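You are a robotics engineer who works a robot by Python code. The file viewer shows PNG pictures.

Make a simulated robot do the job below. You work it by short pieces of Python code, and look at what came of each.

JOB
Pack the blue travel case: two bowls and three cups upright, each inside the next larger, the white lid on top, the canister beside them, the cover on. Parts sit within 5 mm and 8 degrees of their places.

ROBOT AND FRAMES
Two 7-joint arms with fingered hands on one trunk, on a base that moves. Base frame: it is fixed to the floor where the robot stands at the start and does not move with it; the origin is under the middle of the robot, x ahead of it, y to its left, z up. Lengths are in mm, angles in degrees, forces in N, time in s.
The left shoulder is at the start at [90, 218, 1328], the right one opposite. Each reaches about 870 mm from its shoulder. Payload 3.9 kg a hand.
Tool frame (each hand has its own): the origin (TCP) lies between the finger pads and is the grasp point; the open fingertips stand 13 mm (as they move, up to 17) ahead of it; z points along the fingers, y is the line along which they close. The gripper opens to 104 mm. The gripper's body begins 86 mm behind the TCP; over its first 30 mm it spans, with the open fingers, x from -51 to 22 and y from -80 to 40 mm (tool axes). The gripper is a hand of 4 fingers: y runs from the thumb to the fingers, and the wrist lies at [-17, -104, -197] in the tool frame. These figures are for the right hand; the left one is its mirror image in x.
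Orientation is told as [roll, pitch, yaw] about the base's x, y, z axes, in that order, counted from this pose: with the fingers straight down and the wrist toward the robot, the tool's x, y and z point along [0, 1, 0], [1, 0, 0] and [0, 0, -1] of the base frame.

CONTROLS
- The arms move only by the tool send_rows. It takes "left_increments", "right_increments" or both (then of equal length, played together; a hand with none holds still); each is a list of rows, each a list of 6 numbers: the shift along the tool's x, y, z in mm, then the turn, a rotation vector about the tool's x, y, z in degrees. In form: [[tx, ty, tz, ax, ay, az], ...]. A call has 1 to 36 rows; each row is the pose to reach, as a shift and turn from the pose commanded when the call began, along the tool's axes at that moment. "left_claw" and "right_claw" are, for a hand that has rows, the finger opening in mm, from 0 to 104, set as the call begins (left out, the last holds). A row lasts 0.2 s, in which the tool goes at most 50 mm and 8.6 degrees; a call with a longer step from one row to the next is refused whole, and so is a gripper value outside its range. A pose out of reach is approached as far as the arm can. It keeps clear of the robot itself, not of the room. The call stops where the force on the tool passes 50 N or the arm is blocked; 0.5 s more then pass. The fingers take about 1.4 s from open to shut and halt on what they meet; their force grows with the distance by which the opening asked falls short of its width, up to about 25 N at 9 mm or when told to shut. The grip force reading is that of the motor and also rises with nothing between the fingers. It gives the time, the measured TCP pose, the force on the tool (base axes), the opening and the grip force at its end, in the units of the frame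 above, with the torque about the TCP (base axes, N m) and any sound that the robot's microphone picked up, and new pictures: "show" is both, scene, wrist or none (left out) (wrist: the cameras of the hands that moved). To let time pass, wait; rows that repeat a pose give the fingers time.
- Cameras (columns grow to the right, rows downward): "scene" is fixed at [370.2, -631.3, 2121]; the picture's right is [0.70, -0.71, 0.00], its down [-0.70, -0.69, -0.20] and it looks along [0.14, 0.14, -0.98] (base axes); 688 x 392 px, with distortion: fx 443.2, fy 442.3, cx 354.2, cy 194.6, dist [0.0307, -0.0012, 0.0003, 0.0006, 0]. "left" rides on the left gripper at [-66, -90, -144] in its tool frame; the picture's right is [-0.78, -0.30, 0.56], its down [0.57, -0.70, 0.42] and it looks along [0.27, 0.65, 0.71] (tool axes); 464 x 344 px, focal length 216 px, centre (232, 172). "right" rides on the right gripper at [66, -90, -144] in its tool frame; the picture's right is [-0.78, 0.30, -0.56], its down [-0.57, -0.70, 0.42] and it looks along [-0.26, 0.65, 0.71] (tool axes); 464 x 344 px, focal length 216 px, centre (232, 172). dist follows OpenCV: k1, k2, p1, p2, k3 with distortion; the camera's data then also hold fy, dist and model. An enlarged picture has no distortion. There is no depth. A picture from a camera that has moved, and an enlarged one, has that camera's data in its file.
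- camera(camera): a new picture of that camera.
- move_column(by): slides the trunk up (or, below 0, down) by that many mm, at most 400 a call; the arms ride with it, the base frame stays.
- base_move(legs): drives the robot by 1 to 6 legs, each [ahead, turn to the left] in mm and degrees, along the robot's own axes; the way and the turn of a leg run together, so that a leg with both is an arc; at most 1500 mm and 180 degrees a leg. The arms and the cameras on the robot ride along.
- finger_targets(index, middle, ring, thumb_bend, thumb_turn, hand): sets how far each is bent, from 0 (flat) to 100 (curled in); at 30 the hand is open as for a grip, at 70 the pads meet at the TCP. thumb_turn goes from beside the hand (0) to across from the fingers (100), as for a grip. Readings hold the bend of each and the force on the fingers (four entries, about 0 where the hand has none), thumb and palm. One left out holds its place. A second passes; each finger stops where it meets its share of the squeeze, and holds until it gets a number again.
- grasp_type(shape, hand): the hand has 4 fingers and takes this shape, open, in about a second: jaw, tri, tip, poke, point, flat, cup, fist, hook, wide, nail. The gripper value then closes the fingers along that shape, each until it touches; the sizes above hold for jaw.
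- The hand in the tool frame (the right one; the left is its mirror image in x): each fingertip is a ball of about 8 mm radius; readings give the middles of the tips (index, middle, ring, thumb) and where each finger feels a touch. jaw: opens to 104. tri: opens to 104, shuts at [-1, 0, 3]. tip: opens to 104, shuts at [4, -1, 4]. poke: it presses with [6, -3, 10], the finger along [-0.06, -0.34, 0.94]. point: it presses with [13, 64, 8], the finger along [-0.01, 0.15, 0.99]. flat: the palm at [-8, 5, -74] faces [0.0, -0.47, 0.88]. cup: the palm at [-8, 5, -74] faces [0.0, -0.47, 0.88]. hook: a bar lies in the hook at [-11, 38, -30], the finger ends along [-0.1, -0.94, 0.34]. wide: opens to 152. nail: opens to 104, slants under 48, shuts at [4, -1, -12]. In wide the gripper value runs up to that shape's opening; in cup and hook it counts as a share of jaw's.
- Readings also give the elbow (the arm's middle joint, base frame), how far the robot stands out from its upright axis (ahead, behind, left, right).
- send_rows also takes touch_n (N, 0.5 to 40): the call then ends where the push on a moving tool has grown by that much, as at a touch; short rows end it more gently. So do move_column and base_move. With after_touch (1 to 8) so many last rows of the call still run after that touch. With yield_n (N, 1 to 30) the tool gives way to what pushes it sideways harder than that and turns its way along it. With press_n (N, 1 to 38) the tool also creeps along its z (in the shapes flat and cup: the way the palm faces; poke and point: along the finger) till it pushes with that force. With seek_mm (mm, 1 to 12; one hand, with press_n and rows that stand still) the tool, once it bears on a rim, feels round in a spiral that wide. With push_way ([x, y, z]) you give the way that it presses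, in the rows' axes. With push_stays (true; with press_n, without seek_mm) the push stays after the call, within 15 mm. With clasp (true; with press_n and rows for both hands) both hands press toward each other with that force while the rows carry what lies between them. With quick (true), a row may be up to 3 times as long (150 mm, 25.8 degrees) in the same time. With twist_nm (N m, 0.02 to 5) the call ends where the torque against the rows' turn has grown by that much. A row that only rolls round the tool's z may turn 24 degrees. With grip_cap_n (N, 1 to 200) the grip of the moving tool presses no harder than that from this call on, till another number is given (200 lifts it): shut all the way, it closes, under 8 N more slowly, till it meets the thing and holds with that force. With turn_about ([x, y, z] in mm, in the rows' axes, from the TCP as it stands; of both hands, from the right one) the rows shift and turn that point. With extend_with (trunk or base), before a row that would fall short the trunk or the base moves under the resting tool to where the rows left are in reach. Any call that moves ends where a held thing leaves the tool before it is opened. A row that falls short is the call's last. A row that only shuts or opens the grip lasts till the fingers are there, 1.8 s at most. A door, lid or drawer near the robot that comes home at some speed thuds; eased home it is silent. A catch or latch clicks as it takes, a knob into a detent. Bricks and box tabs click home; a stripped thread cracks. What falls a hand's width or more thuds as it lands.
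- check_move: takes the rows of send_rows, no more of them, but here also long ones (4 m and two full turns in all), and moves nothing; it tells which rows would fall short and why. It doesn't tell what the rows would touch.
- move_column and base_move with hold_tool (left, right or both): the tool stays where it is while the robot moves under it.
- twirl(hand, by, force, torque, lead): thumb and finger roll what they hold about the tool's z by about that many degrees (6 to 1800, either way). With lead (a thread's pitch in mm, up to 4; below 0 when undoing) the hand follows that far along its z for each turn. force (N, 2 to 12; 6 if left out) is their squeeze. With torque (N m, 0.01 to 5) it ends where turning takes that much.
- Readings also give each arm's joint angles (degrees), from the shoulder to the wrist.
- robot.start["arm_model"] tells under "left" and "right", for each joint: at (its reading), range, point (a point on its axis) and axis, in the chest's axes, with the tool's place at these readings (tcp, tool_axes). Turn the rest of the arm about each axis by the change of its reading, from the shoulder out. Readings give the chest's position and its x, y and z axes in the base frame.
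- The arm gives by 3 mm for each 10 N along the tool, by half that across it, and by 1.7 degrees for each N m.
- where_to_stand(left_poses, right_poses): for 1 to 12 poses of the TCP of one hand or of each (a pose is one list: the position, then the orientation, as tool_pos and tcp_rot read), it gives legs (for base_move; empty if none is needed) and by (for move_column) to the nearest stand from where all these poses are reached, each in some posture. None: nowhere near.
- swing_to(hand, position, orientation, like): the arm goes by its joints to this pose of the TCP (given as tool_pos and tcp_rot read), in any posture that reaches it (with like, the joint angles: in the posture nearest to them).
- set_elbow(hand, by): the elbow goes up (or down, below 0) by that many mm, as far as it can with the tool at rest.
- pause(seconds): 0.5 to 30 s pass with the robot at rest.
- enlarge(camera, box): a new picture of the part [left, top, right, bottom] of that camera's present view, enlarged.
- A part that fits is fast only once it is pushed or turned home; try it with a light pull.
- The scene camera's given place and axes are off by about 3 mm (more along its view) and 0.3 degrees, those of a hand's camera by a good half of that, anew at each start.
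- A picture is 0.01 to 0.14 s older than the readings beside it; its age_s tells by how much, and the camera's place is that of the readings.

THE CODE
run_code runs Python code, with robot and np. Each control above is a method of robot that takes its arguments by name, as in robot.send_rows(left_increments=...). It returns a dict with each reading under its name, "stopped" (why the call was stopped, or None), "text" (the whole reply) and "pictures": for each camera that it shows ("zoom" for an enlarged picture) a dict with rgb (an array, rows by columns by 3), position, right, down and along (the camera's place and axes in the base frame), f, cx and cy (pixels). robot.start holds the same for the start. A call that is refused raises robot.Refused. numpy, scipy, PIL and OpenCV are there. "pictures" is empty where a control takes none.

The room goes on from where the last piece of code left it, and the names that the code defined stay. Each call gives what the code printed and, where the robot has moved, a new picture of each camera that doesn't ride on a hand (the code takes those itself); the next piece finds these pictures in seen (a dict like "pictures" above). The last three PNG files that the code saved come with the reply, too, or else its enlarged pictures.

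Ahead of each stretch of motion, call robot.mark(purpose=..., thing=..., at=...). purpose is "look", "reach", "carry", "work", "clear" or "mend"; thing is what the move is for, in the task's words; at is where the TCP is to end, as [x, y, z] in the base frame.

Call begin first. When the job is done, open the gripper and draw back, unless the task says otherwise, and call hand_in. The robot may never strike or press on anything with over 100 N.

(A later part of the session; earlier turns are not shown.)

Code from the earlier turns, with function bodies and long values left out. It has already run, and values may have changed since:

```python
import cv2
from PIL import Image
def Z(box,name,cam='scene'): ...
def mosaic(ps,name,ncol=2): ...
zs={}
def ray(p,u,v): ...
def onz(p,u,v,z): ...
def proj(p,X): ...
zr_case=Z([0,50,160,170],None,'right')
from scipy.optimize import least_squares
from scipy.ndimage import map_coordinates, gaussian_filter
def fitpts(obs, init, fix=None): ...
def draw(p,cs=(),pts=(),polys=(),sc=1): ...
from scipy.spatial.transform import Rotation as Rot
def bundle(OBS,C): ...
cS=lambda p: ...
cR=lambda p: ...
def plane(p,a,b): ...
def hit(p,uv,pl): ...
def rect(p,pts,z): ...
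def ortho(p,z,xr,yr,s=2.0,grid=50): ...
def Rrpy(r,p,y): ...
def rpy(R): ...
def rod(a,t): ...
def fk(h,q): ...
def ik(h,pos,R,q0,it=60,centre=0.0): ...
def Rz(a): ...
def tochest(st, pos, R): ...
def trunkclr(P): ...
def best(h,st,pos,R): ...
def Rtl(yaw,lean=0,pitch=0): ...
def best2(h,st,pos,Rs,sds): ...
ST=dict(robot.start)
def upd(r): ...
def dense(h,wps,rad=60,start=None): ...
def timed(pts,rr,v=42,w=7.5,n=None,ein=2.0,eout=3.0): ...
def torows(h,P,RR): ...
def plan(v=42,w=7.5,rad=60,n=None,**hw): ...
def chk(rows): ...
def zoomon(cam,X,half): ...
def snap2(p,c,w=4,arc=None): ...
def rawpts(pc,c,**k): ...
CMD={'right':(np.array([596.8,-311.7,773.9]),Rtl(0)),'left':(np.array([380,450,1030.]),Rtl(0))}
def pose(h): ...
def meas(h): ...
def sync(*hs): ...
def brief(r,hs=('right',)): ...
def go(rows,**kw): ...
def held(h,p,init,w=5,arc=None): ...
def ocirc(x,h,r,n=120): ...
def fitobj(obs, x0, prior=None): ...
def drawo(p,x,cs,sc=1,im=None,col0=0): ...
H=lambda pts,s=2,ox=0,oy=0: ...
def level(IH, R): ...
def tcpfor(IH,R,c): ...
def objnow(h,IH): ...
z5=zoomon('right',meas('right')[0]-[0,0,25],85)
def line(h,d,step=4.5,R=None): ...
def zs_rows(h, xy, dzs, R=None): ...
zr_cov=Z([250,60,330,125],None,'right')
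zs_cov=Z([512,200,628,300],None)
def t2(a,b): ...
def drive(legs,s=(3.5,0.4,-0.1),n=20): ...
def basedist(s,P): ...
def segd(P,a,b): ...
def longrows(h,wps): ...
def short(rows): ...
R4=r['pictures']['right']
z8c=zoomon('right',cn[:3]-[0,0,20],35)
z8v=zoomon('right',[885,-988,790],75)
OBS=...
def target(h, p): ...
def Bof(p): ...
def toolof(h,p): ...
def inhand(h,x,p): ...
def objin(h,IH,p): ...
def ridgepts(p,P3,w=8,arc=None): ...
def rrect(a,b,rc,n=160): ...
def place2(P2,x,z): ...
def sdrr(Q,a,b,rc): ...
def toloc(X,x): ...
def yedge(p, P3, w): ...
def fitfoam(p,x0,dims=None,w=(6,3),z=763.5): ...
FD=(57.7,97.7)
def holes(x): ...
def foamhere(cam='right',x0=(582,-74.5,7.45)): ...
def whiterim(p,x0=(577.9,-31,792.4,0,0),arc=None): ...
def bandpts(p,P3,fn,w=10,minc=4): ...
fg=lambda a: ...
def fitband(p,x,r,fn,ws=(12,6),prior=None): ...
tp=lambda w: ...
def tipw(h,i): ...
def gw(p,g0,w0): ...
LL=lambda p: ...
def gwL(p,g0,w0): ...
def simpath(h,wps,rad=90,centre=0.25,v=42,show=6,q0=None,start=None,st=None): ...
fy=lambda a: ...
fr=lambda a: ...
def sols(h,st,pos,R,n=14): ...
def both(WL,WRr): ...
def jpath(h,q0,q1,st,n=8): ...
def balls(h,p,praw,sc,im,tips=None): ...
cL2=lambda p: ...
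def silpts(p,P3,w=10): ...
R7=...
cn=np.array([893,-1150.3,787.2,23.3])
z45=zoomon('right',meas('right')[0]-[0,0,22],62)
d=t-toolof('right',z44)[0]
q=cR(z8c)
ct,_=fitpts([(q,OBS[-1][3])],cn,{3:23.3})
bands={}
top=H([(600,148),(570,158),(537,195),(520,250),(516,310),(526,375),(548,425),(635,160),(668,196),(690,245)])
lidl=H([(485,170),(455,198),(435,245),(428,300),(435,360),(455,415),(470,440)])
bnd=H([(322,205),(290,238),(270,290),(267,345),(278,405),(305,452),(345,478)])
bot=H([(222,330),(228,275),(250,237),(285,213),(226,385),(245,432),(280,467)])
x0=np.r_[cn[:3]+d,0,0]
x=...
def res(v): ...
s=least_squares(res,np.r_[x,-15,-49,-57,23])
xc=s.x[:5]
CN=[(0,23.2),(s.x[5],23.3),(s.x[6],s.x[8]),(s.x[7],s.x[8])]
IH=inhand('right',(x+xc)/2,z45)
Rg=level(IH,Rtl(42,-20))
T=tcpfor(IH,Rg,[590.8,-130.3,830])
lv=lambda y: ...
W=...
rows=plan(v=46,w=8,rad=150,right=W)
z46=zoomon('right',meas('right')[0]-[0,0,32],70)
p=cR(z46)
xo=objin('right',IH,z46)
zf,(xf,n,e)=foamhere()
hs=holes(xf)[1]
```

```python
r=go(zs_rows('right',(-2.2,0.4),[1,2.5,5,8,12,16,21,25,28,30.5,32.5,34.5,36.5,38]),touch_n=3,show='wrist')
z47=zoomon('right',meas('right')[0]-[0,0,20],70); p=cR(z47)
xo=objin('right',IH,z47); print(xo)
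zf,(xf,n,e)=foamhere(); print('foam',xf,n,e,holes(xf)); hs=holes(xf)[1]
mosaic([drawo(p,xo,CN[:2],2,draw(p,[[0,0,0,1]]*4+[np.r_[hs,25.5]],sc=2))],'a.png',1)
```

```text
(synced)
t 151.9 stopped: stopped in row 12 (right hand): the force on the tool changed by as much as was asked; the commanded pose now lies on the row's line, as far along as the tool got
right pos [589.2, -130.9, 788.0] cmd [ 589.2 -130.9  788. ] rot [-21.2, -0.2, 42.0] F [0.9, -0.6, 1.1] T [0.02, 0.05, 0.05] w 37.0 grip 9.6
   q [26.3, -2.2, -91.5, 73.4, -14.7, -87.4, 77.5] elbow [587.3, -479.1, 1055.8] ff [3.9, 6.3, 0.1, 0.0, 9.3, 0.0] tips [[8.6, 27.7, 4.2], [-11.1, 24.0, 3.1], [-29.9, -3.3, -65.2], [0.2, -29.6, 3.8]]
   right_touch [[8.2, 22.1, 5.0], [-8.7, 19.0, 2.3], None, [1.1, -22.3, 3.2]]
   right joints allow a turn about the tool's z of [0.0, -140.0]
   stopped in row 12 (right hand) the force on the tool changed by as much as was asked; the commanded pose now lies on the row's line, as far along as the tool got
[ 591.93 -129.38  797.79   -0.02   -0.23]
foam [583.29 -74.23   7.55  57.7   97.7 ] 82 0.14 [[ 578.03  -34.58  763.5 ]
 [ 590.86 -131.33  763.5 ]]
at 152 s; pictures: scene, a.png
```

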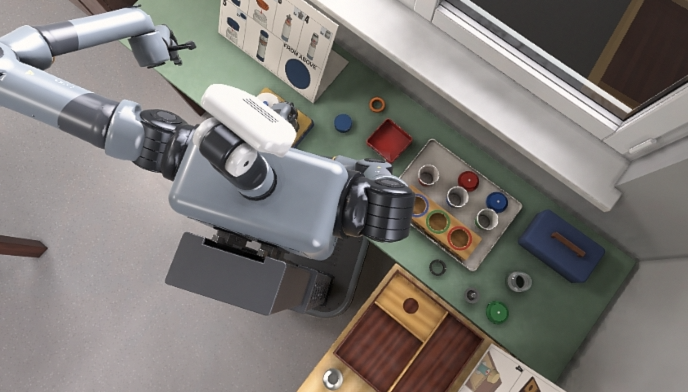

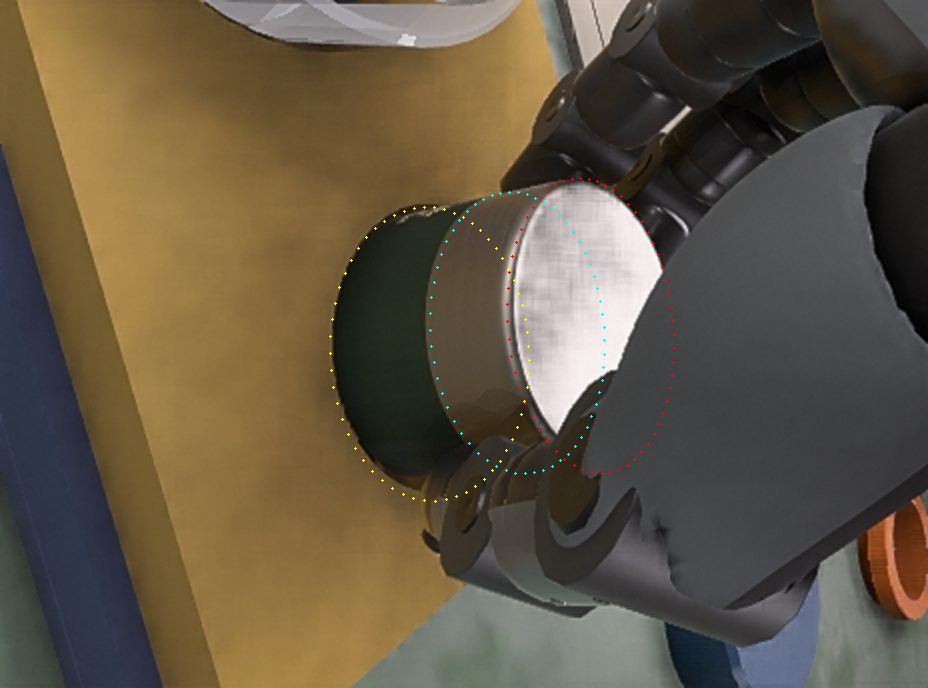

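```python
robot.mark(purpose='clear',thing='canister',at=[605,-145,850])
p0=CMD['right'][0]; Rn=CMD['right'][1]
rows=plan(v=25,right=[(p0+[0,0,38],None,15),(p0+[16,-16,65],Rtl(40,-12))])
rows['right_increments']=[[0]*6]*2+rows['right_increments']
r=go(rows,right_claw=56,show='wrist')
z48=zoomon('right',[591,-130,780],50); p=cR(z48)
zf,(xf,n,e)=foamhere(); print('foam',xf,n,e,holes(xf)); hs=holes(xf)[1]
mosaic([drawo(p,np.r_[hs[:2],796,0,0],CN[:2],1.5,draw(p,[[0,0,0,1]]*4+[np.r_[hs,25.5]],sc=1.5)),draw(zf,[np.r_[holes(xf)[0][:2],797,43.4]],sc=1.5)],'a.png')
```

```text
t 154.8 stopped: None
right pos [605.6, -146.1, 851.8] cmd [ 605.2 -146.9  853. ] rot [-12.2, 0.4, 39.8] F [-0.3, 0.5, -0.2] T [-0.02, 0.01, -0.01] w 56.6 grip 0.1
   q [27.4, 9.0, -86.3, 95.5, -11.4, -91.2, 77.0] elbow [629.4, -519.7, 1058.5] ff [0.0, 0.1, 0.0, 0.1, 0.0, 0.1] tips [[10.3, 35.7, 4.7], [-11.0, 36.4, 3.9], [-30.3, -8.0, -54.6], [-0.1, -36.8, 2.8]]
   right joints allow a turn about the tool's z of [30.0, -190.0]
foam [583.11 -73.67   7.52  57.7   97.7 ] 121 0.22 [[ 577.88  -34.01  763.5 ]
 [ 590.65 -130.77  763.5 ]]
at 155 s; pictures: scene, a.png
```

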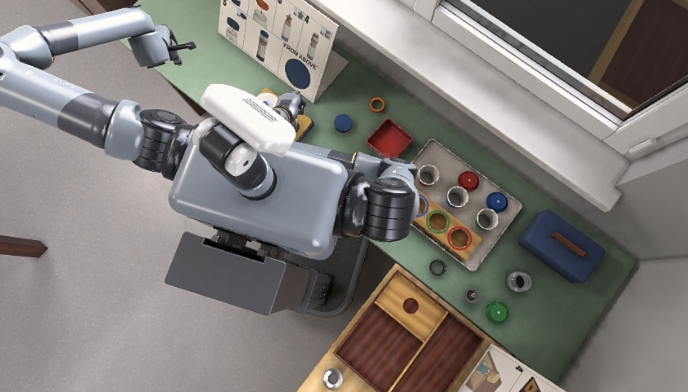

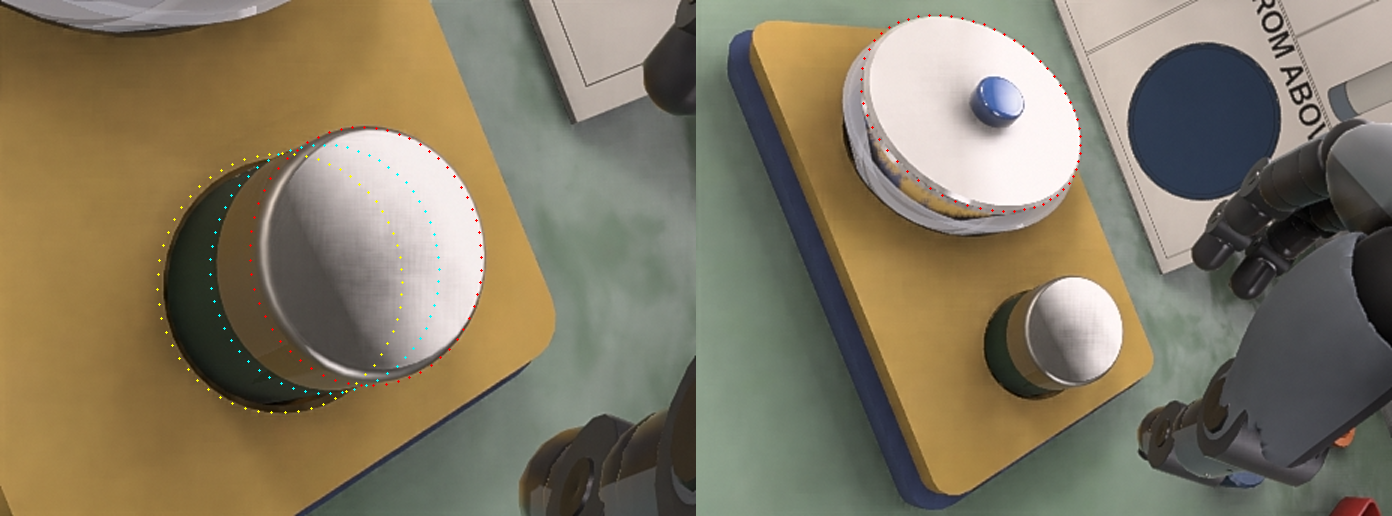

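```python
def bluemask(p,thr=14):
    a=gaussian_filter(p['rgb'].astype(float),(0.6,0.6,0)); return (a[...,2]-a[...,1])/(a.sum(2)+30)*200
def boxpts(x,a,b,rc,z0,z1,re=0):
    out=[place2(rrect(a,b,rc,200),x,z0)]
    for th_ in (np.radians([0,25,50,75,90]) if re else [0]):
        i=re*(1-np.cos(th_)); out.append(place2(rrect(a-i,b-i,max(rc-i,.5),200),x,z1-re+re*np.sin(th_)))
    return np.concatenate(out)
def bluesil(p,V,w=8,step=6,sel=None):
    q=proj(p,V); hull=cv2.convexHull(q.astype(np.float32))[:,0].astype(float); hull=np.r_[hull,hull[:1]]
    s=np.r_[0,np.cumsum(np.linalg.norm(np.diff(hull,axis=0),axis=1))]; u_=np.arange(0,s[-1],step)
    P=np.c_[np.interp(u_,s,hull[:,0]),np.interp(u_,s,hull[:,1])]; T_=np.roll(P,-1,0)-np.roll(P,1,0); N=np.c_[T_[:,1],-T_[:,0]]; N/=np.linalg.norm(N,axis=1)[:,None]
    N*=np.sign(((P-q.mean(0))*N).sum(1))[:,None]; M=bluemask(p); ss=np.arange(-w,w+.01,.25); pts=[]; Hh,W=M.shape
    for k in range(len(P)):
        qq=P[k]+ss[:,None]*N[k]
        if qq.min()<2 or qq[:,0].max()>W-3 or qq[:,1].max()>Hh-3: continue
        v=map_coordinates(M,[qq[:,1]-.5,qq[:,0]-.5],order=1)
        if v[:4].mean()<8 or v[-4:].mean()>2: continue
        j=np.argmax(v<(v[:4].mean()+v[-4:].mean())/2); pts.append(qq[j])
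    return np.array(pts)
def silres(p,V,pts):
    hull=cv2.convexHull(proj(p,V).astype(np.float32))
    sc=np.linalg.norm(V.mean(0)-p['position'])/p['f']
    return np.array([cv2.pointPolygonTest(hull,(float(a),float(b)),True) for a,b in pts])*sc
views=[cS(zs_cov),cR(zr_cov),cR(z8v),cR(R7),cR(R4)]
v=np.array([891,-988,5.6,62.5,103,12,801,6.,0,0,0,0])
def Vc(v,k=0):
    o=np.zeros(2) if k<2 else (v[8:10] if k in(2,4) else v[10:12])
    return boxpts(np.r_[v[:2]+o,v[2]],v[3],v[4],v[5],730.5,v[6],v[7])
for w in (14,7,4):
    PT=[bluesil(p,Vc(v,k),w if k not in(3,4) else max(3,w/2.5)) for k,p in enumerate(views)]
    s=least_squares(lambda v: np.r_[np.concatenate([silres(p,Vc(v,k),PT[k]) for k,p in enumerate(views)]),v[8:]*0.5],v,loss='cauchy',f_scale=.6,diff_step=None,x_scale=1,jac='3-point',**{}) if False else None
    f=lambda v: np.r_[np.concatenate([silres(p,Vc(v,k),PT[k]) for k,p in enumerate(views)]),v[8:]*0.5]
    def jac(v):
        return np.stack([(f(v+d)-f(v-d))/0.2 for d in np.eye(len(v))*0.1],1)
    s=least_squares(f,v,jac,loss='cauchy',f_scale=.6,max_nfev=15); v=s.x; print(v,[len(x) for x in PT],np.median(np.abs(s.fun)))
COV=v.copy()
ims=[]
for k,p in enumerate(views[:4]):
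    im=draw(p,polys=[place2(rrect(v[3],v[4],v[5]),v[:3],730.5),place2(rrect(v[3]-v[7],v[4]-v[7],v[5]-v[7]),v[:3],v[6])],sc=1 if k==0 else 1.48); ims.append(im)
mosaic(ims,'a.png')
```

```text
[ 894.5  -989.33    6.4    62.84  103.05   10.94  800.45   10.32   -1.51
    0.9    -1.27   -0.58] [152, 97, 92, 47, 46] 0.2475283211414339
[ 894.59 -989.35    6.44   63.09  103.39   11.97  801.44   12.62   -1.54
    0.77   -1.11   -0.57] [152, 107, 101, 47, 42] 0.21806394297659318
[ 894.59 -989.35    6.42   63.21  103.54   12.33  801.57   13.19   -1.39
    0.73   -1.06   -0.57] [151, 105, 85, 47, 43] 0.22117152559347308
at 155 s; pictures: a.png
```

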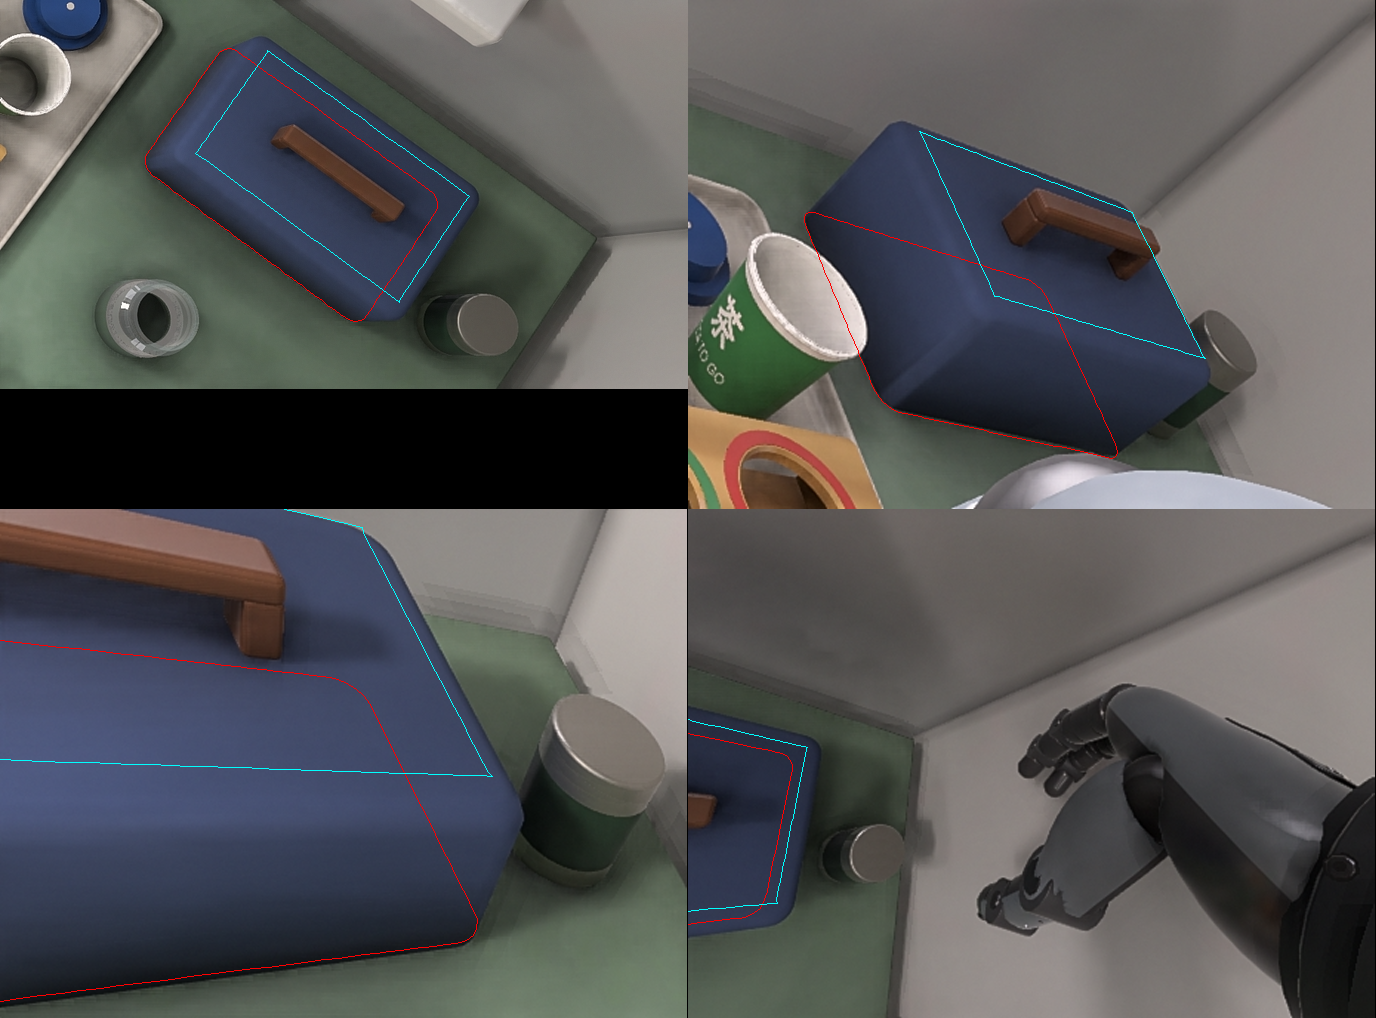

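```python
xcv=np.array([893.3,-988.7,6.42]); ex=Rz(xcv[2])[:,0]; ey=Rz(xcv[2])[:,1]
q=cR(z8v)
for nm,uv in dict(topfront=(978,588),barbot=(983,611),foot=(980,666),topback=(962,547)).items():
    X=hit(q,((uv[0]-696)/1.5,(uv[1]-516)/1.5),(np.r_[xcv[:2],0]+ex*(7.5 if nm=='topback' else -7.5),ex)); print(nm,toloc(X[None],xcv).round(1),X[2].round(1))
q=cS(zs_cov)
for uv in ((588,250),(570,277),(790,440),(809,411)): print(toloc(onz(q,uv[0]/2,uv[1]/2,823)[None],COV[:3]).round(1))
# ledge
vb=np.array([63.2,103.5,12,750,2.]); vs=[(cS(zs['case']),[581.67,-74.71,7.41]),(cR(zr_case),[581.53,-75.83,7.63]),(cR(z5),[584.02,-74.38,7.44]),(zf,xf[:3])]
Vb=lambda v,x: boxpts(np.array(x),v[0],v[1],v[2],730.5,v[3],v[4])
for w in (10,5):
    PT=[bluesil(p,Vb(vb,x_),w) for p,x_ in vs]
    f=lambda v: np.concatenate([silres(p,Vb(v,x_),PT[k]) for k,(p,x_) in enumerate(vs) if len(PT[k])])
    jac=lambda v: np.stack([(f(v+d)-f(v-d))/0.2 for d in np.eye(len(v))*0.1],1)
    s=least_squares(f,vb,jac,loss='cauchy',f_scale=.6,max_nfev=15); vb=s.x; print(vb,[len(x_) for x_ in PT],np.median(np.abs(s.fun)))
Wout=[([720,-260,885],Rtl(34,-4)),([815,-480,888],Rtl(16)),([835,-760,890],Rtl(6.4)),([885,-975,885],Rtl(6.4),40),([893.3,-988.7,860],Rtl(6.4))]
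qq=simpath('right',Wout,rad=150,show=4,centre=0.03)
Wback=[([893.3,-988.7,820],Rtl(6.4)),([893.3,-988.7,860],Rtl(6.4)),([850,-950,905],Rtl(6.4)),([815,-720,912],Rtl(8)),([800,-470,912],Rtl(15)),([690,-270,912],Rtl(20)),([600,-110,912],Rtl(10)),([583,-73.5,905],Rtl(7.5)),([583,-73.5,870],Rtl(7.5)),([583,-73.5,838],Rtl(7.5))]
simpath('right',[(w[0],w[1],60) for w in Wback[1:]],show=4,centre=0.03,q0=qq,start=(np.array([893.3,-988.7,820]),Rtl(6.4)))
short(longrows('right',[(w[0],w[1]) for w in Wout]+Wback))
```

```text
topfront [[ -7.5 -47.4]] 822.1
barbot [[ -7.5 -48.8]] 816.0
foot [[ -7.5 -49.1]] 799.3
topback [[  7.5 -48.9]] 821.2
[[ 6.  49.6]]
[[-6.8 49.4]]
[[ -7.7 -48. ]]
[[  5.8 -47.9]]
[ 61.83 102.39  12.   754.27   5.48] [90, 74, 48, 58] 0.26989903335693427
[ 61.86 102.18  11.41 749.37  -0.25] [92, 93, 72, 60] 0.20471258059464195
    [ 612. -154.  855.] [ 27.  11. -86.  98. -12. -91.  77.] 0.0 [ 633. -530. 1056.]
    [ 711. -269.  879.] [ 19.  40. -74. 121.  -9. -80.  77.] 0.0 [ 667. -673. 1093.]
    [ 785. -415.  887.] [  4.  68. -60. 131.  -6. -65.  87.] 0.0 [ 646. -794. 1183.]
    [ 821. -575.  889.] [-20.  97. -43. 128. -14. -39. 114.] 0.0 [ 625. -841. 1328.]
    [ 837. -738.  889.] [-20. 116. -54. 109. -61. -22. 172.] 35.8 [ 641. -813. 1413.]
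    [ 867. -899.  887.] [ -29.  113.  -40.   83. -129.  -18.  172.] 331.2 [ 642. -817. 1400.]
    [ 893. -989.  860.] [  38.   99. -112.   59. -141.  -30.  172.] 387.0 [ 675. -811. 1343.]
rows 25 min margin 0 max step 29 max err 415.8
    [ 893. -989.  830.] [  45.   87. -137.   48. -119.  -39.  172.] 358.7 [ 704. -789. 1304.]
    [ 841. -888.  907.] [   1.  118.  -73.   90. -122.  -20.  172.] 295.7 [ 632. -812. 1426.]
    [ 817. -724.  911.] [  7. 120. -83. 117. -61. -23. 172.] 15.0 [ 625. -813. 1434.]
    [ 805. -559.  912.] [  9. 105. -75. 136. -16. -43. 122.] 0.0 [ 649. -824. 1364.]
    [ 762. -401.  912.] [ 19.  73. -76. 138.  -5. -73. 101.] 0.0 [ 690. -777. 1214.]
    [ 682. -256.  912.] [ 28.  37. -82. 125.  -5. -95.  98.] 0.0 [ 694. -636. 1100.]
    [ 601. -111.  911.] [  33.    1.  -82.   94.   -4. -107.  106.] 0.0 [ 626. -467. 1071.]
    [583. -74. 838.] [ 33. -10. -86.  72.  -3. -96. 112.] 0.0 [ 588. -432. 1074.]
rows 29 min margin 0 max step 54 max err 380.9
right hand would fall short: row 12 (row 12: the arm would meet the robot's body; short by 22.0 mm and 1.0 degrees; another posture of the arm reaches the last pose; with extend_with the robot looks for a place from which the rows are in reach)
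at 155 s; pictures: scene
```

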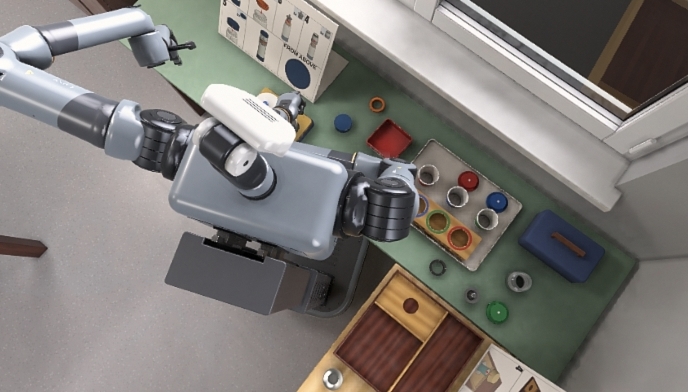

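```python
stN=(ST['chest position'][0],ST['chest position'][1],ST['robot x, y, heading'][2],ST['chest position'][2])
def swivel(h,q,steps,sgn):
    p,R,_,_=fk(h,q); out=[]; q=np.array(q,float); prev=None
    for k in range(steps):
        _,_,P,A=fk(h,q); J=np.r_[np.cross(A,p-P).T/200,A.T]; n=np.linalg.svd(J)[2][-1]
        if prev is None: n*=sgn*np.sign(n[0])
        elif n@prev<0: n=-n
        prev=n; q,e,P=ik(h,p,R,q+n*8,10,0); out.append((q.copy(),Rz(stN[2])@P[3]+[stN[0],stN[1],stN[3]],trunkclr(P)))
    return out
sw=swivel('right',ST['right_joint angles'],8,-1)
for q_,el,tc in sw: print(q_.round(),el.round(),round(tc))
for k in (2,5):
    print('from',sw[k][1].round()); simpath('right',Wout,rad=150,show=5,centre=0.03,q0=sw[k][0])
for mid in ([([690,-270,912],Rtl(20)),([650,-150,912],Rtl(12)),([615,-80,908],Rtl(7.5))],[([690,-270,912],Rtl(28)),([630,-130,912],Rtl(25)),([595,-80,908],Rtl(15))]):
    short(longrows('right',[(w[0],w[1]) for w in Wout]+Wback[:5]+mid+Wback[7:]))
```

```text
[ 23.   8. -83.  95. -16. -90.  73.] [ 610. -524. 1047.] 87
[ 19.   6. -80.  94. -20. -89.  69.] [ 590. -529. 1040.] 73
[ 14.   5. -77.  93. -24. -87.  65.] [ 568. -533. 1034.] 61
[ 10.   3. -75.  92. -28. -86.  62.] [ 547. -536. 1029.] 51
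[  6.   1. -72.  91. -32. -84.  58.] [ 524. -537. 1027.] 46
[  2.  -2. -69.  90. -36. -81.  55.] [ 502. -537. 1026.] 43
[ -2.  -4. -66.  90. -40. -79.  52.] [ 480. -535. 1027.] 40
[ -7.  -7. -64.  89. -44. -76.  48.] [ 457. -532. 1030.] 38
from [ 568. -533. 1034.]
    [ 612. -154.  855.] [ 14.   7. -77.  95. -24. -87.  65.] 0.0 [ 571. -544. 1033.]
    [ 733. -303.  883.] [  1.  37. -58. 123. -15. -76.  63.] 0.0 [ 591. -704. 1067.]
    [ 807. -494.  888.] [-25.  62. -30. 131.  -4. -56.  73.] 0.0 [ 549. -831. 1177.]
    [ 832. -697.  889.] [-60.  71.   3. 121.   2. -26.  77.] 0.0 [ 487. -872. 1288.]
    [ 867. -899.  887.] [-64.  80.   5.  90.  18.   6.  72.] 0.0 [ 517. -872. 1323.]
    [ 893. -989.  860.] [-36.  83. -28.  60.  22.  25.  75.] 0.0 [ 572. -859. 1278.]
rows 25 min margin 0 max step 13 max err 15.6
from [ 502. -537. 1026.]
    [ 612. -154.  855.] [  1.   0. -68.  93. -36. -81.  54.] 0.0 [ 504. -546. 1025.]
    [ 733. -303.  883.] [-10.  24. -48. 121. -21. -73.  48.] 0.0 [ 514. -679. 1041.]
    [ 807. -494.  888.] [-31.  40. -20. 131.  -4. -59.  50.] 0.0 [ 471. -787. 1111.]
    [ 832. -697.  889.] [-53.  51.   8. 125.  19. -36.  44.] 0.0 [ 427. -846. 1212.]
    [ 867. -899.  887.] [-66.  83.  10.  97.  66.  -1.  27.] 15.3 [ 527. -871. 1333.]
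    [ 893. -989.  860.] [-28.  91. -45.  65.  46.  26.  61.] 0.0 [ 599. -852. 1300.]
rows 25 min margin 0 max step 23 max err 15.3
right hand would fall short: row 13 (row 13: the arm would meet the robot's body; short by 44.0 mm and 2.0 degrees; another posture of the arm reaches the last pose; with extend_with the robot looks for a place from which the rows are in reach)
right hand would fall short: row 13 (row 13: the arm would meet the robot's body; short by 29.0 mm and 5.0 degrees; another posture of the arm reaches the last pose; with extend_with the robot looks for a place from which the rows are in reach)
at 155 s; pictures: scene
```

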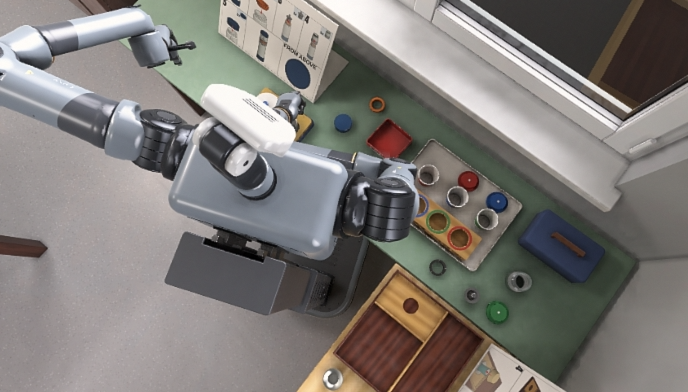

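```python
robot.mark(purpose='reach',thing='cover (by its handle)',at=[894,-989,821])
Wout=[([720,-260,880],Rtl(32,-4)),([820,-480,882],Rtl(12)),([840,-760,885],Rtl(4)),([880,-965,882],Rtl(6.4),50),([892,-988.7,860],Rtl(6.4))]
rows=plan(v=44,w=8,rad=150,right=Wout); c_=short(rows)
if c_['text'].startswith('every'):
    r=go(rows,right_claw=40,show='wrist'); R8=r['pictures']['right']
    z49=zoomon('right',[893,-985,815],75); p=cR(z49)
    def hbox(x,z0=815,z1=822.5): 
        P=np.array([[-7,-49],[7,-49],[7,49],[-7,49]]); return [place2(P,x,z1),place2(P,x,z0)]
    mosaic([draw(cR(R8),polys=[place2(rrect(63.2,103.5,12.3),xcv,730.5)]+hbox(xcv),sc=1.5),balls('right',p,z49,1.5,draw(p,polys=hbox(xcv),sc=1.5))],'a.png')
```

```text
every row is in reach
t 160.9 stopped: None
right pos [890.9, -989.6, 860.8] cmd [ 892.  -988.7  860. ] rot [0.0, 0.1, 6.2] F [0.3, 0.6, -0.3] T [-0.02, -0.02, -0.02] w 39.9 grip 0.0
   q [-31.4, 90.4, -41.1, 66.1, 44.1, 24.7, 61.8] elbow [594.8, -852.6, 1297.8] ff [0.1, 0.0, 0.0, 0.1, 0.1, 0.0] tips [[9.1, 27.5, 4.0], [-10.7, 28.0, 3.8], [-30.3, -8.0, -54.6], [0.0, -29.1, 3.1]]
   right joints allow a turn about the tool's z of [150.0, -30.0]
at 161 s; pictures: scene, a.png
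```

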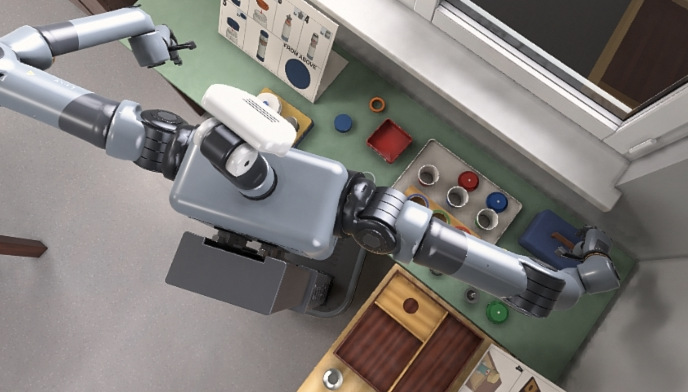

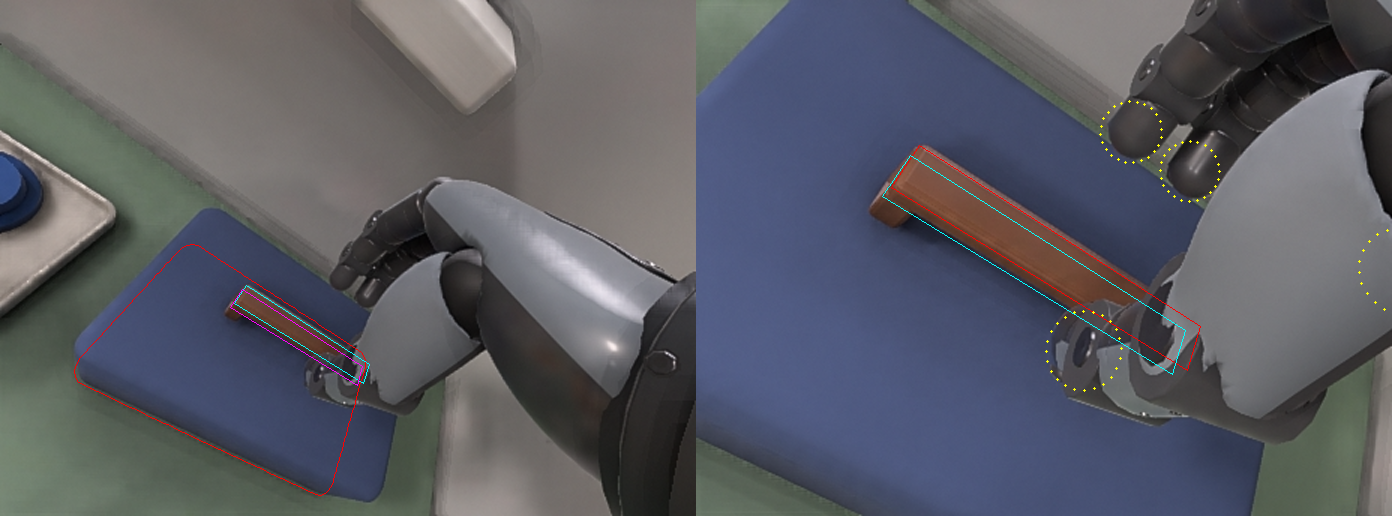

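```python
CV0=boxpts(np.array([0,0,0.]),63.2,103.5,12.3,0,71.1,13.2)
def Vpose(x):  # x,y,z of bottom centre, yaw, tilt about x, tilt about y
    return x[:3]+CV0@(Rot.from_rotvec(np.radians([x[4],x[5],0])).as_matrix()@Rz(x[3])).T
def fitcover(p,x0,prior,ws=(9,4),keep=None):
    x=np.array(x0,float)
    for w in ws:
        pts=bluesil(p,Vpose(x),w,5)
        if keep: pts=np.array([q for q in pts if keep(*q)])
        f=lambda v: np.r_[silres(p,Vpose(v),pts),(v-np.array(x0))/np.array(prior)*0.5]
        jac=lambda v: np.stack([(f(v+d)-f(v-d))/0.1 for d in np.eye(6)*0.05],1)
        s=least_squares(f,x,jac,loss='cauchy',f_scale=.5,max_nfev=20); x=s.x
    return x.round(2),pts,round(float(np.median(np.abs(s.fun))),2)
z50=Z([40,125,285,344],None,'right'); p=cR(z50)
xc0,pts,e=fitcover(p,[893.3,-988.7,730.5,6.42,0,0],[9,9,.05,3,.02,.02]); print(xc0,len(pts),e)
xc1,pts,e=fitcover(p,[893.3,-988.7,730.5,6.42,0,0],[9,9,9,3,5,5]); print('free',xc1,len(pts),e); print('tool',toolof('right',z50)[0],rpy(toolof('right',z50)[1]))
Hc=np.array([893,-988.7])
base=[([*Hc,821.5],Rtl(6.4)),([*Hc,860],Rtl(6.4)),([850,-950,905],Rtl(6.4)),([815,-720,912],Rtl(8)),([800,-470,912],Rtl(15))]
for mid in ([([690,-270,912],Rtl(20)),([640,-150,912],Rtl(12)),([600,-90,908],Rtl(8))],):
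    short(longrows('right',base+mid+Wback[7:]))
Wb=[([*Hc,870],Rtl(6.4),25),([835,-930,908],Rtl(6.4),60),([812,-700,910],Rtl(8)),([800,-450,910],Rtl(16)),([675,-250,910],Rtl(18),80),([600,-100,910],Rtl(9),30),([583,-73.5,906],Rtl(7.5))]
qq=simpath('right',Wb,rad=120,show=4,centre=0.03); short(plan(v=44,w=8,rad=120,right=Wb))
im=draw(p,sc=2)
for a,b in pts: cv2.circle(im,(int(a*2),int(b*2)),1,(255,0,0),-1)
Image.fromarray(im).save('a.png')
```

```text
[ 894.99 -989.43  730.88    6.42   -0.33    0.  ] 174 0.09
free [ 894.95 -989.42  730.9     6.41   -0.34    0.16] 174 0.06
tool [ 891.27 -989.7   860.18] [-0.34  0.07  6.36]
right hand would fall short: row 5, 6, 7, 8, 9, 10, 11 (row 5: joint 5, 7 at its end (1 is at the shoulder); short by 33.0 mm and 1.0 degrees; another posture of the arm reaches the last pose; with extend_with the robot looks for a place from which the rows are in reach)
    [ 890. -986.  869.] [-35.  92. -38.  69.  47.  24.  60.] 0.0 [ 594. -855. 1312.]
    [ 828. -859.  909.] [-66.  71.  22.  98. -32.   8. 115.] 159.9 [ 478. -874. 1306.]
    [ 813. -696.  910.] [-66.  74.  11. 126.  -2. -25.  84.] 63.7 [ 487. -874. 1309.]
    [ 802. -532.  910.] [-33.  77. -24. 136.  -4. -51.  86.] 0.0 [ 563. -857. 1248.]
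    [ 753. -377.  910.] [ -3.  51. -53. 134. -11. -79.  79.] 0.0 [ 600. -765. 1111.]
    [ 669. -236.  910.] [  9.  22. -69. 118. -21. -96.  80.] 0.0 [ 592. -621. 1038.]
    [597. -97. 909.] [  18.  -10.  -73.   86.  -24. -102.   92.] 0.0 [ 543. -466. 1045.]
    [583. -74. 906.] [  19.  -15.  -73.   78.  -23. -102.   94.] 0.0 [ 533. -442. 1055.]
rows 27 min margin 0 max step 71 max err 633.8
right hand would fall short: row 14, 15, 16, 17, 18, 19, 20, 21, 22, 23, 24, 25, 26 (row 14: joint 5, 7 at its end (1 is at the shoulder); short by 32.0 mm and 1.0 degrees; another posture of the arm reaches the last pose; with extend_with the robot looks for a place from which the rows are in reach)
at 161 s; pictures: scene, a.png
```

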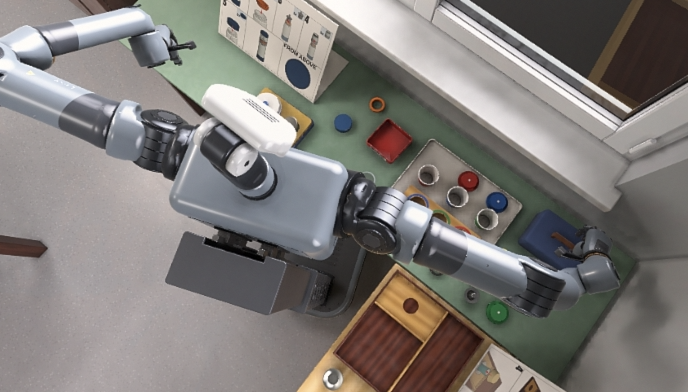

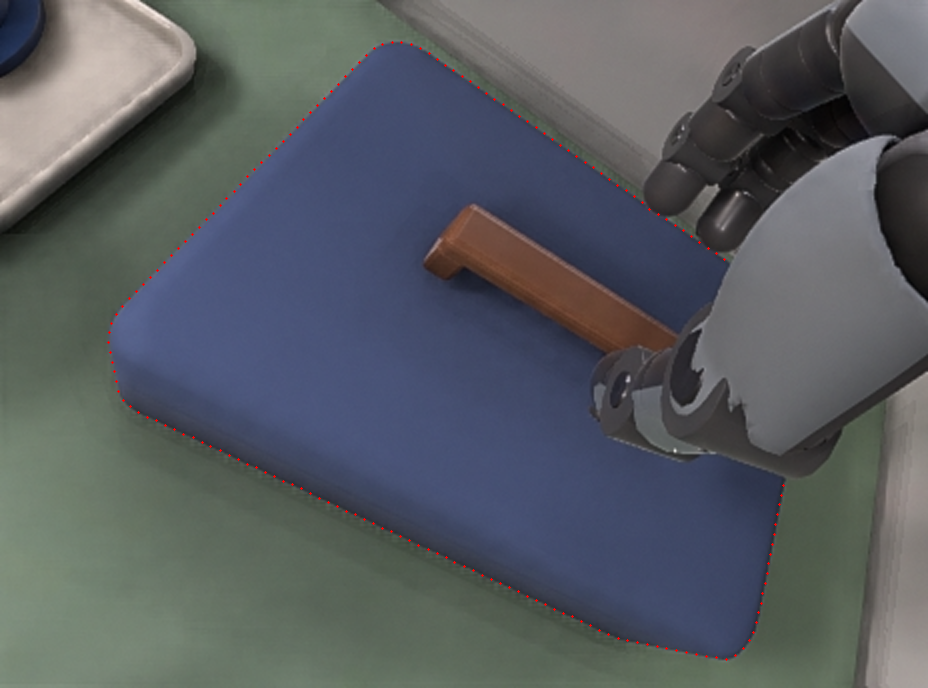

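```python
for sg in (1,-1):
    print(sg)
    for q_,el,tc in swivel('right',ST['right_joint angles'],36,sg)[2::3]: print(q_.round(),el.round(),round(tc))
```

```text
1
[-22.  94. -56.  69.  57.  27.  55.] [ 613. -847. 1313.] 373
[ -8.  97. -74.  70.  65.  29.  51.] [ 629. -839. 1319.] 373
[  6.  98. -91.  71.  71.  31.  48.] [ 644. -832. 1322.] 373
[  20.   97. -110.   71.   76.   34.   46.] [ 657. -824. 1324.] 373
[  34.   95. -128.   71.   82.   37.   45.] [ 673. -814. 1324.] 371
[  46.   91. -146.   70.   89.   42.   45.] [ 692. -800. 1321.] 367
[  47.   91. -147.   70.   89.   42.   45.] [ 693. -799. 1320.] 367
[  47.   91. -147.   70.   89.   42.   45.] [ 693. -799. 1320.] 367
[  47.   91. -147.   70.   89.   42.   45.] [ 693. -799. 1320.] 367
[  47.   91. -147.   70.   89.   42.   45.] [ 693. -799. 1320.] 367
[  47.   91. -147.   70.   89.   42.   45.] [ 693. -799. 1320.] 367
[  47.   91. -147.   70.   89.   42.   45.] [ 693. -799. 1320.] 367
-1
[-37.  85. -30.  63.  28.  24.  72.] [ 575. -859. 1287.] 366
[-38.  80. -21.  59.  10.  25.  83.] [ 559. -861. 1270.] 361
[-38.  74. -12.  55.  -9.  28.  93.] [ 546. -860. 1250.] 354
[-37.  69.  -2.  51. -27.  31. 101.] [ 536. -856. 1229.] 345
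[-35.  63.   9.  48. -46.  36. 108.] [ 528. -849. 1207.] 335
[-31.  57.  21.  46. -64.  42. 112.] [ 524. -839. 1183.] 324
[-27.  51.  34.  46. -81.  48. 114.] [ 524. -824. 1159.] 312
[-22.  45.  48.  46. -98.  54. 115.] [ 530. -807. 1135.] 299
[ -15.   40.   62.   47. -114.   61.  113.] [ 542. -785. 1113.] 286
[  -8.   35.   76.   49. -130.   67.  109.] [ 562. -762. 1096.] 274
[   1.   33.   90.   52. -145.   73.  104.] [ 589. -738. 1087.] 265
[  10.   32.  104.   54. -160.   77.   97.] [ 621. -715. 1087.] 260
at 161 s; pictures: none, as the robot has not moved
```

```python
Hc=np.array([894.5,-989.4])
def trial(W,v=60):
    P,RR=timed(*dense('right',W,120,(np.r_[Hc,821.5],Rtl(6.4))),v,11,None,0.5,0.5)
    rows=longrows('right',[(np.r_[Hc,821.5],Rtl(6.4))]+[(p_,r_.as_matrix()) for p_,r_ in zip(P,RR)]+[([583,-73.5,870],Rtl(7.5)),([583,-73.5,838],Rtl(7.5))])
    t=robot.check_move(**rows)['text'].split('\n')[0]; 
    import re
    m=re.search(r'\(row (\d+)',t); where=P[min(len(P)-1,max(0,int(m.group(1))-2))].round() if m else ''
    print(len(rows['right_increments']),where,t[:170])
tail=[([675,-250,910],Rtl(18),80),([600,-100,910],Rtl(9),30),([583,-73.5,906],Rtl(7.5))]
for z1 in (880,905):
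  for y1,y2,y3 in ((6.4,4,12),(-5,-15,5),(-12,-25,-5),(-20,-30,0),(15,25,30)):
    print(z1,y1,y2,y3,end=' ')
    trial([([*Hc,868],Rtl(6.4),25),([850,-930,z1+2],Rtl(y1),60),([830,-740,z1+3],Rtl(y2)),([805,-470,905],Rtl(y3))]+tail)
```

```text
880 6.4 4 12 21 [ 793. -475.  903.] right hand would fall short: row 11, 12, 13, 14, 15, 16, 17, 18, 19, 20, 21 (row 11: joint 5, 7 at its end (1 is at the shoulder); short by 50.0 mm and 1.0 degrees; anoth
880 -5 -15 5 21 [ 605. -111.  910.] right hand would fall short: row 18 (row 18: the arm would meet the robot's body; short by 16.0 mm and 1.0 degrees; another posture of the arm reaches the last pose; with
880 -12 -25 -5 21 [583. -74. 906.] right hand would fall short: row 19 (row 19: the arm would meet the robot's body; short by 40.0 mm and 2.0 degrees; another posture of the arm reaches the last pose; with
880 -20 -30 0 22 [583. -74. 906.] right hand would fall short: row 20 (row 20: the arm would meet the robot's body; short by 34.0 mm and 1.0 degrees; another posture of the arm reaches the last pose; with
880 15 25 30 21 [583. -74. 906.] right hand would fall short: row 19 (row 19: the arm would meet the robot's body; short by 11.0 mm and 0.0 degrees; another posture of the arm reaches the last pose; with
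905 6.4 4 12 21 [ 794. -479.  906.] right hand would fall short: row 11, 12, 13, 14, 15, 16, 17, 18, 19, 20, 21 (row 11: joint 5, 7 at its end (1 is at the shoulder); short by 42.0 mm and 2.0 degrees; anoth
905 -5 -15 5 21 [ 817. -595.  906.] right hand would fall short: row 9, 10, 11, 12, 13, 14, 15, 16, 17, 18, 19, 20, 21 (row 9: joint 5, 7 at its end (1 is at the shoulder); short by 21.0 mm and 1.0 degrees;
905 -12 -25 -5 22 [ 605. -110.  910.] right hand would fall short: row 19 (row 19: the arm would meet the robot's body; short by 18.0 mm and 1.0 degrees; another posture of the arm reaches the last pose; with
905 -20 -30 0 22 [ 605. -111.  910.] right hand would fall short: row 19 (row 19: the arm would meet the robot's body; short by 18.0 mm and 1.0 degrees; another posture of the arm reaches the last pose; with
905 15 25 30 21 [ 773. -424.  906.] right hand would fall short: row 12, 13, 14, 15, 16, 17, 18, 19, 20, 21 (row 12: joint 5, 7 at its end (1 is at the shoulder); short by 9.0 mm and 1.0 degrees; another po
at 161 s; pictures: scene
```

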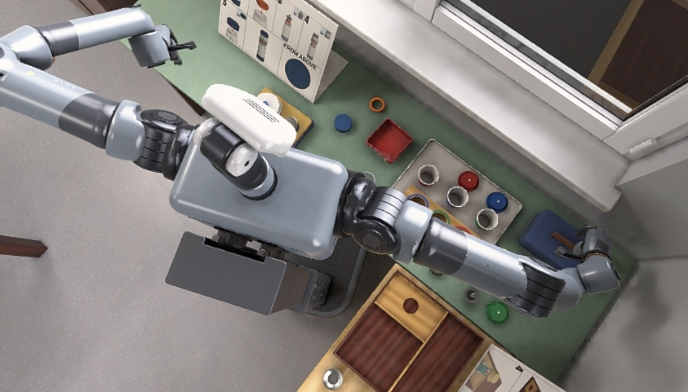

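```python
def trial2(W,dz,v=60):
    W=[(np.array(w[0],float)-[0,0,dz],)+tuple(w[1:]) for w in W]
    P,RR=timed(*dense('right',W,120,(np.r_[Hc,821.5],Rtl(6.4))),v,11,None,0.5,0.5)
    rows=longrows('right',[(np.r_[Hc,821.5],Rtl(6.4))]+[(p_,r_.as_matrix()) for p_,r_ in zip(P,RR)]+[([583,-73.5,870-dz],Rtl(7.5)),([583,-73.5,835-dz],Rtl(7.5))])
    t=robot.check_move(**rows)['text'].split('\n')[0]; print(len(rows['right_increments']),t[:170])
tail=[([675,-250,910],Rtl(16),80),([600,-100,910],Rtl(9),30),([583,-73.5,907],Rtl(7.5))]
for dz in (30,50,70):
  for y1,y2,y3 in ((6.4,4,12),(-3,-10,8),(-10,-20,0)):
    print(dz,y1,y2,y3,end=' ')
    trial2([([*Hc,825+dz+10],Rtl(6.4),25),([850,-930,905],Rtl(y1),60),([825,-740,908],Rtl(y2)),([800,-470,908],Rtl(y3))]+tail,dz)
```

```text
30 6.4 4 12 21 right hand would fall short: row 18 (row 18: the arm would meet the robot's body; short by 14.0 mm and 1.0 degrees; another posture of the arm reaches the last pose; with
30 -3 -10 8 21 right hand would fall short: row 18 (row 18: the arm would meet the robot's body; short by 13.0 mm and 1.0 degrees; another posture of the arm reaches the last pose; with
30 -10 -20 0 21 right hand would fall short: row 19 (row 19: the arm would meet the robot's body; short by 42.0 mm and 1.0 degrees; another posture of the arm reaches the last pose; with
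50 6.4 4 12 21 right hand would fall short: row 19 (row 19: the arm would meet the robot's body; short by 38.0 mm and 1.0 degrees; another posture of the arm reaches the last pose; with
50 -3 -10 8 21 right hand would fall short: row 19 (row 19: the arm would meet the robot's body; short by 38.0 mm and 1.0 degrees; another posture of the arm reaches the last pose; with
50 -10 -20 0 21 right hand would fall short: row 19 (row 19: the arm would meet the robot's body; short by 28.0 mm and 1.0 degrees; another posture of the arm reaches the last pose; with
70 6.4 4 12 21 right hand would fall short: row 18, 21 (row 18: the arm would meet the robot's body; short by 13.0 mm and 1.0 degrees; the last pose is in reach with the trunk moved by 
70 -3 -10 8 21 right hand would fall short: row 19, 21 (row 19: the arm would meet the robot's body; short by 42.0 mm and 2.0 degrees; the last pose is in reach with the trunk moved by 
70 -10 -20 0 21 right hand would fall short: row 19, 21 (row 19: the arm would meet the robot's body; short by 39.0 mm and 1.0 degrees; the last pose is in reach with the trunk moved by
at 161 s; pictures: scene
```

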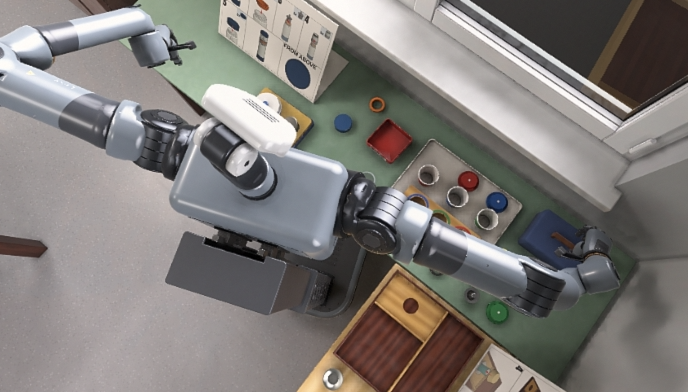

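```python
p0=CMD['right'][0]
r=go(plan(v=18,rad=12,right=[(p0+[3,0.6,-18],None),(p0+[3,0.6,-38.7],None)]),right_claw=32)
r=go({'right_increments':[[0]*6]*5},right_claw=0,grip_cap_n=18,show='wrist')
z51=Z([20,125,300,344],None,'right'); p=cR(z51)
xc2,pts,e=fitcover(p,xc0,[9,9,9,3,5,5]); print(xc2,len(pts),e,toolof('right',z51)[0])
z52=zoomon('right',meas('right')[0],40)
mosaic([draw(p,sc=1.5),balls('right',cR(z52),z52,1.5,draw(cR(z52),polys=hbox(np.r_[xc2[:2],xc2[3]]),sc=1.5))],'a.png')
```

```text
t 162.3 stopped: None
right pos [894.9, -987.8, 821.9] cmd [ 895.  -988.1  821.3] rot [0.0, 0.0, 6.2] F [0.1, -0.5, -0.2] T [0.0, 0.0, 0.02] w 33.1 grip 0.0
   q [-21.1, 82.7, -48.8, 56.7, 38.4, 25.6, 64.3] elbow [593.5, -848.5, 1254.7] ff [0.0, 0.0, 0.0, 0.0, 0.0, 0.0] tips [[9.6, 23.4, 4.0], [-11.2, 23.7, 4.3], [-30.3, -8.0, -54.6], [-0.2, -24.0, 3.3]]
   right joints allow a turn about the tool's z of [140.0, -20.0]
t 164.5 stopped: None
right pos [894.6, -988.0, 822.2] cmd [ 895.  -988.1  821.3] rot [-0.1, 0.0, 6.2] F [-0.5, 0.4, 0.7] T [-0.01, 0.0, 0.04] w 10.4 grip 17.7
   q [-21.2, 82.7, -48.7, 56.8, 38.5, 25.6, 64.2] elbow [593.5, -848.5, 1254.7] ff [8.0, 8.8, 0.0, 0.0, 16.8, 0.0] tips [[7.9, 12.4, 2.5], [-11.4, 11.1, 4.3], [-30.4, -6.8, -61.2], [0.8, -14.5, 3.5]]
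   right_mean force [0.06, 0.14, -0.04]
   right_touch [[7.8, 6.4, 3.3], [-11.1, 5.1, 3.8], None, [0.5, -10.0, 3.3]]
   right joints allow a turn about the tool's z of [140.0, -20.0]
[ 894.43 -987.41  732.04    6.24   -0.28    0.33] 170 0.05 [ 894.15 -987.01  822.78]
at 165 s; pictures: scene, a.png
```

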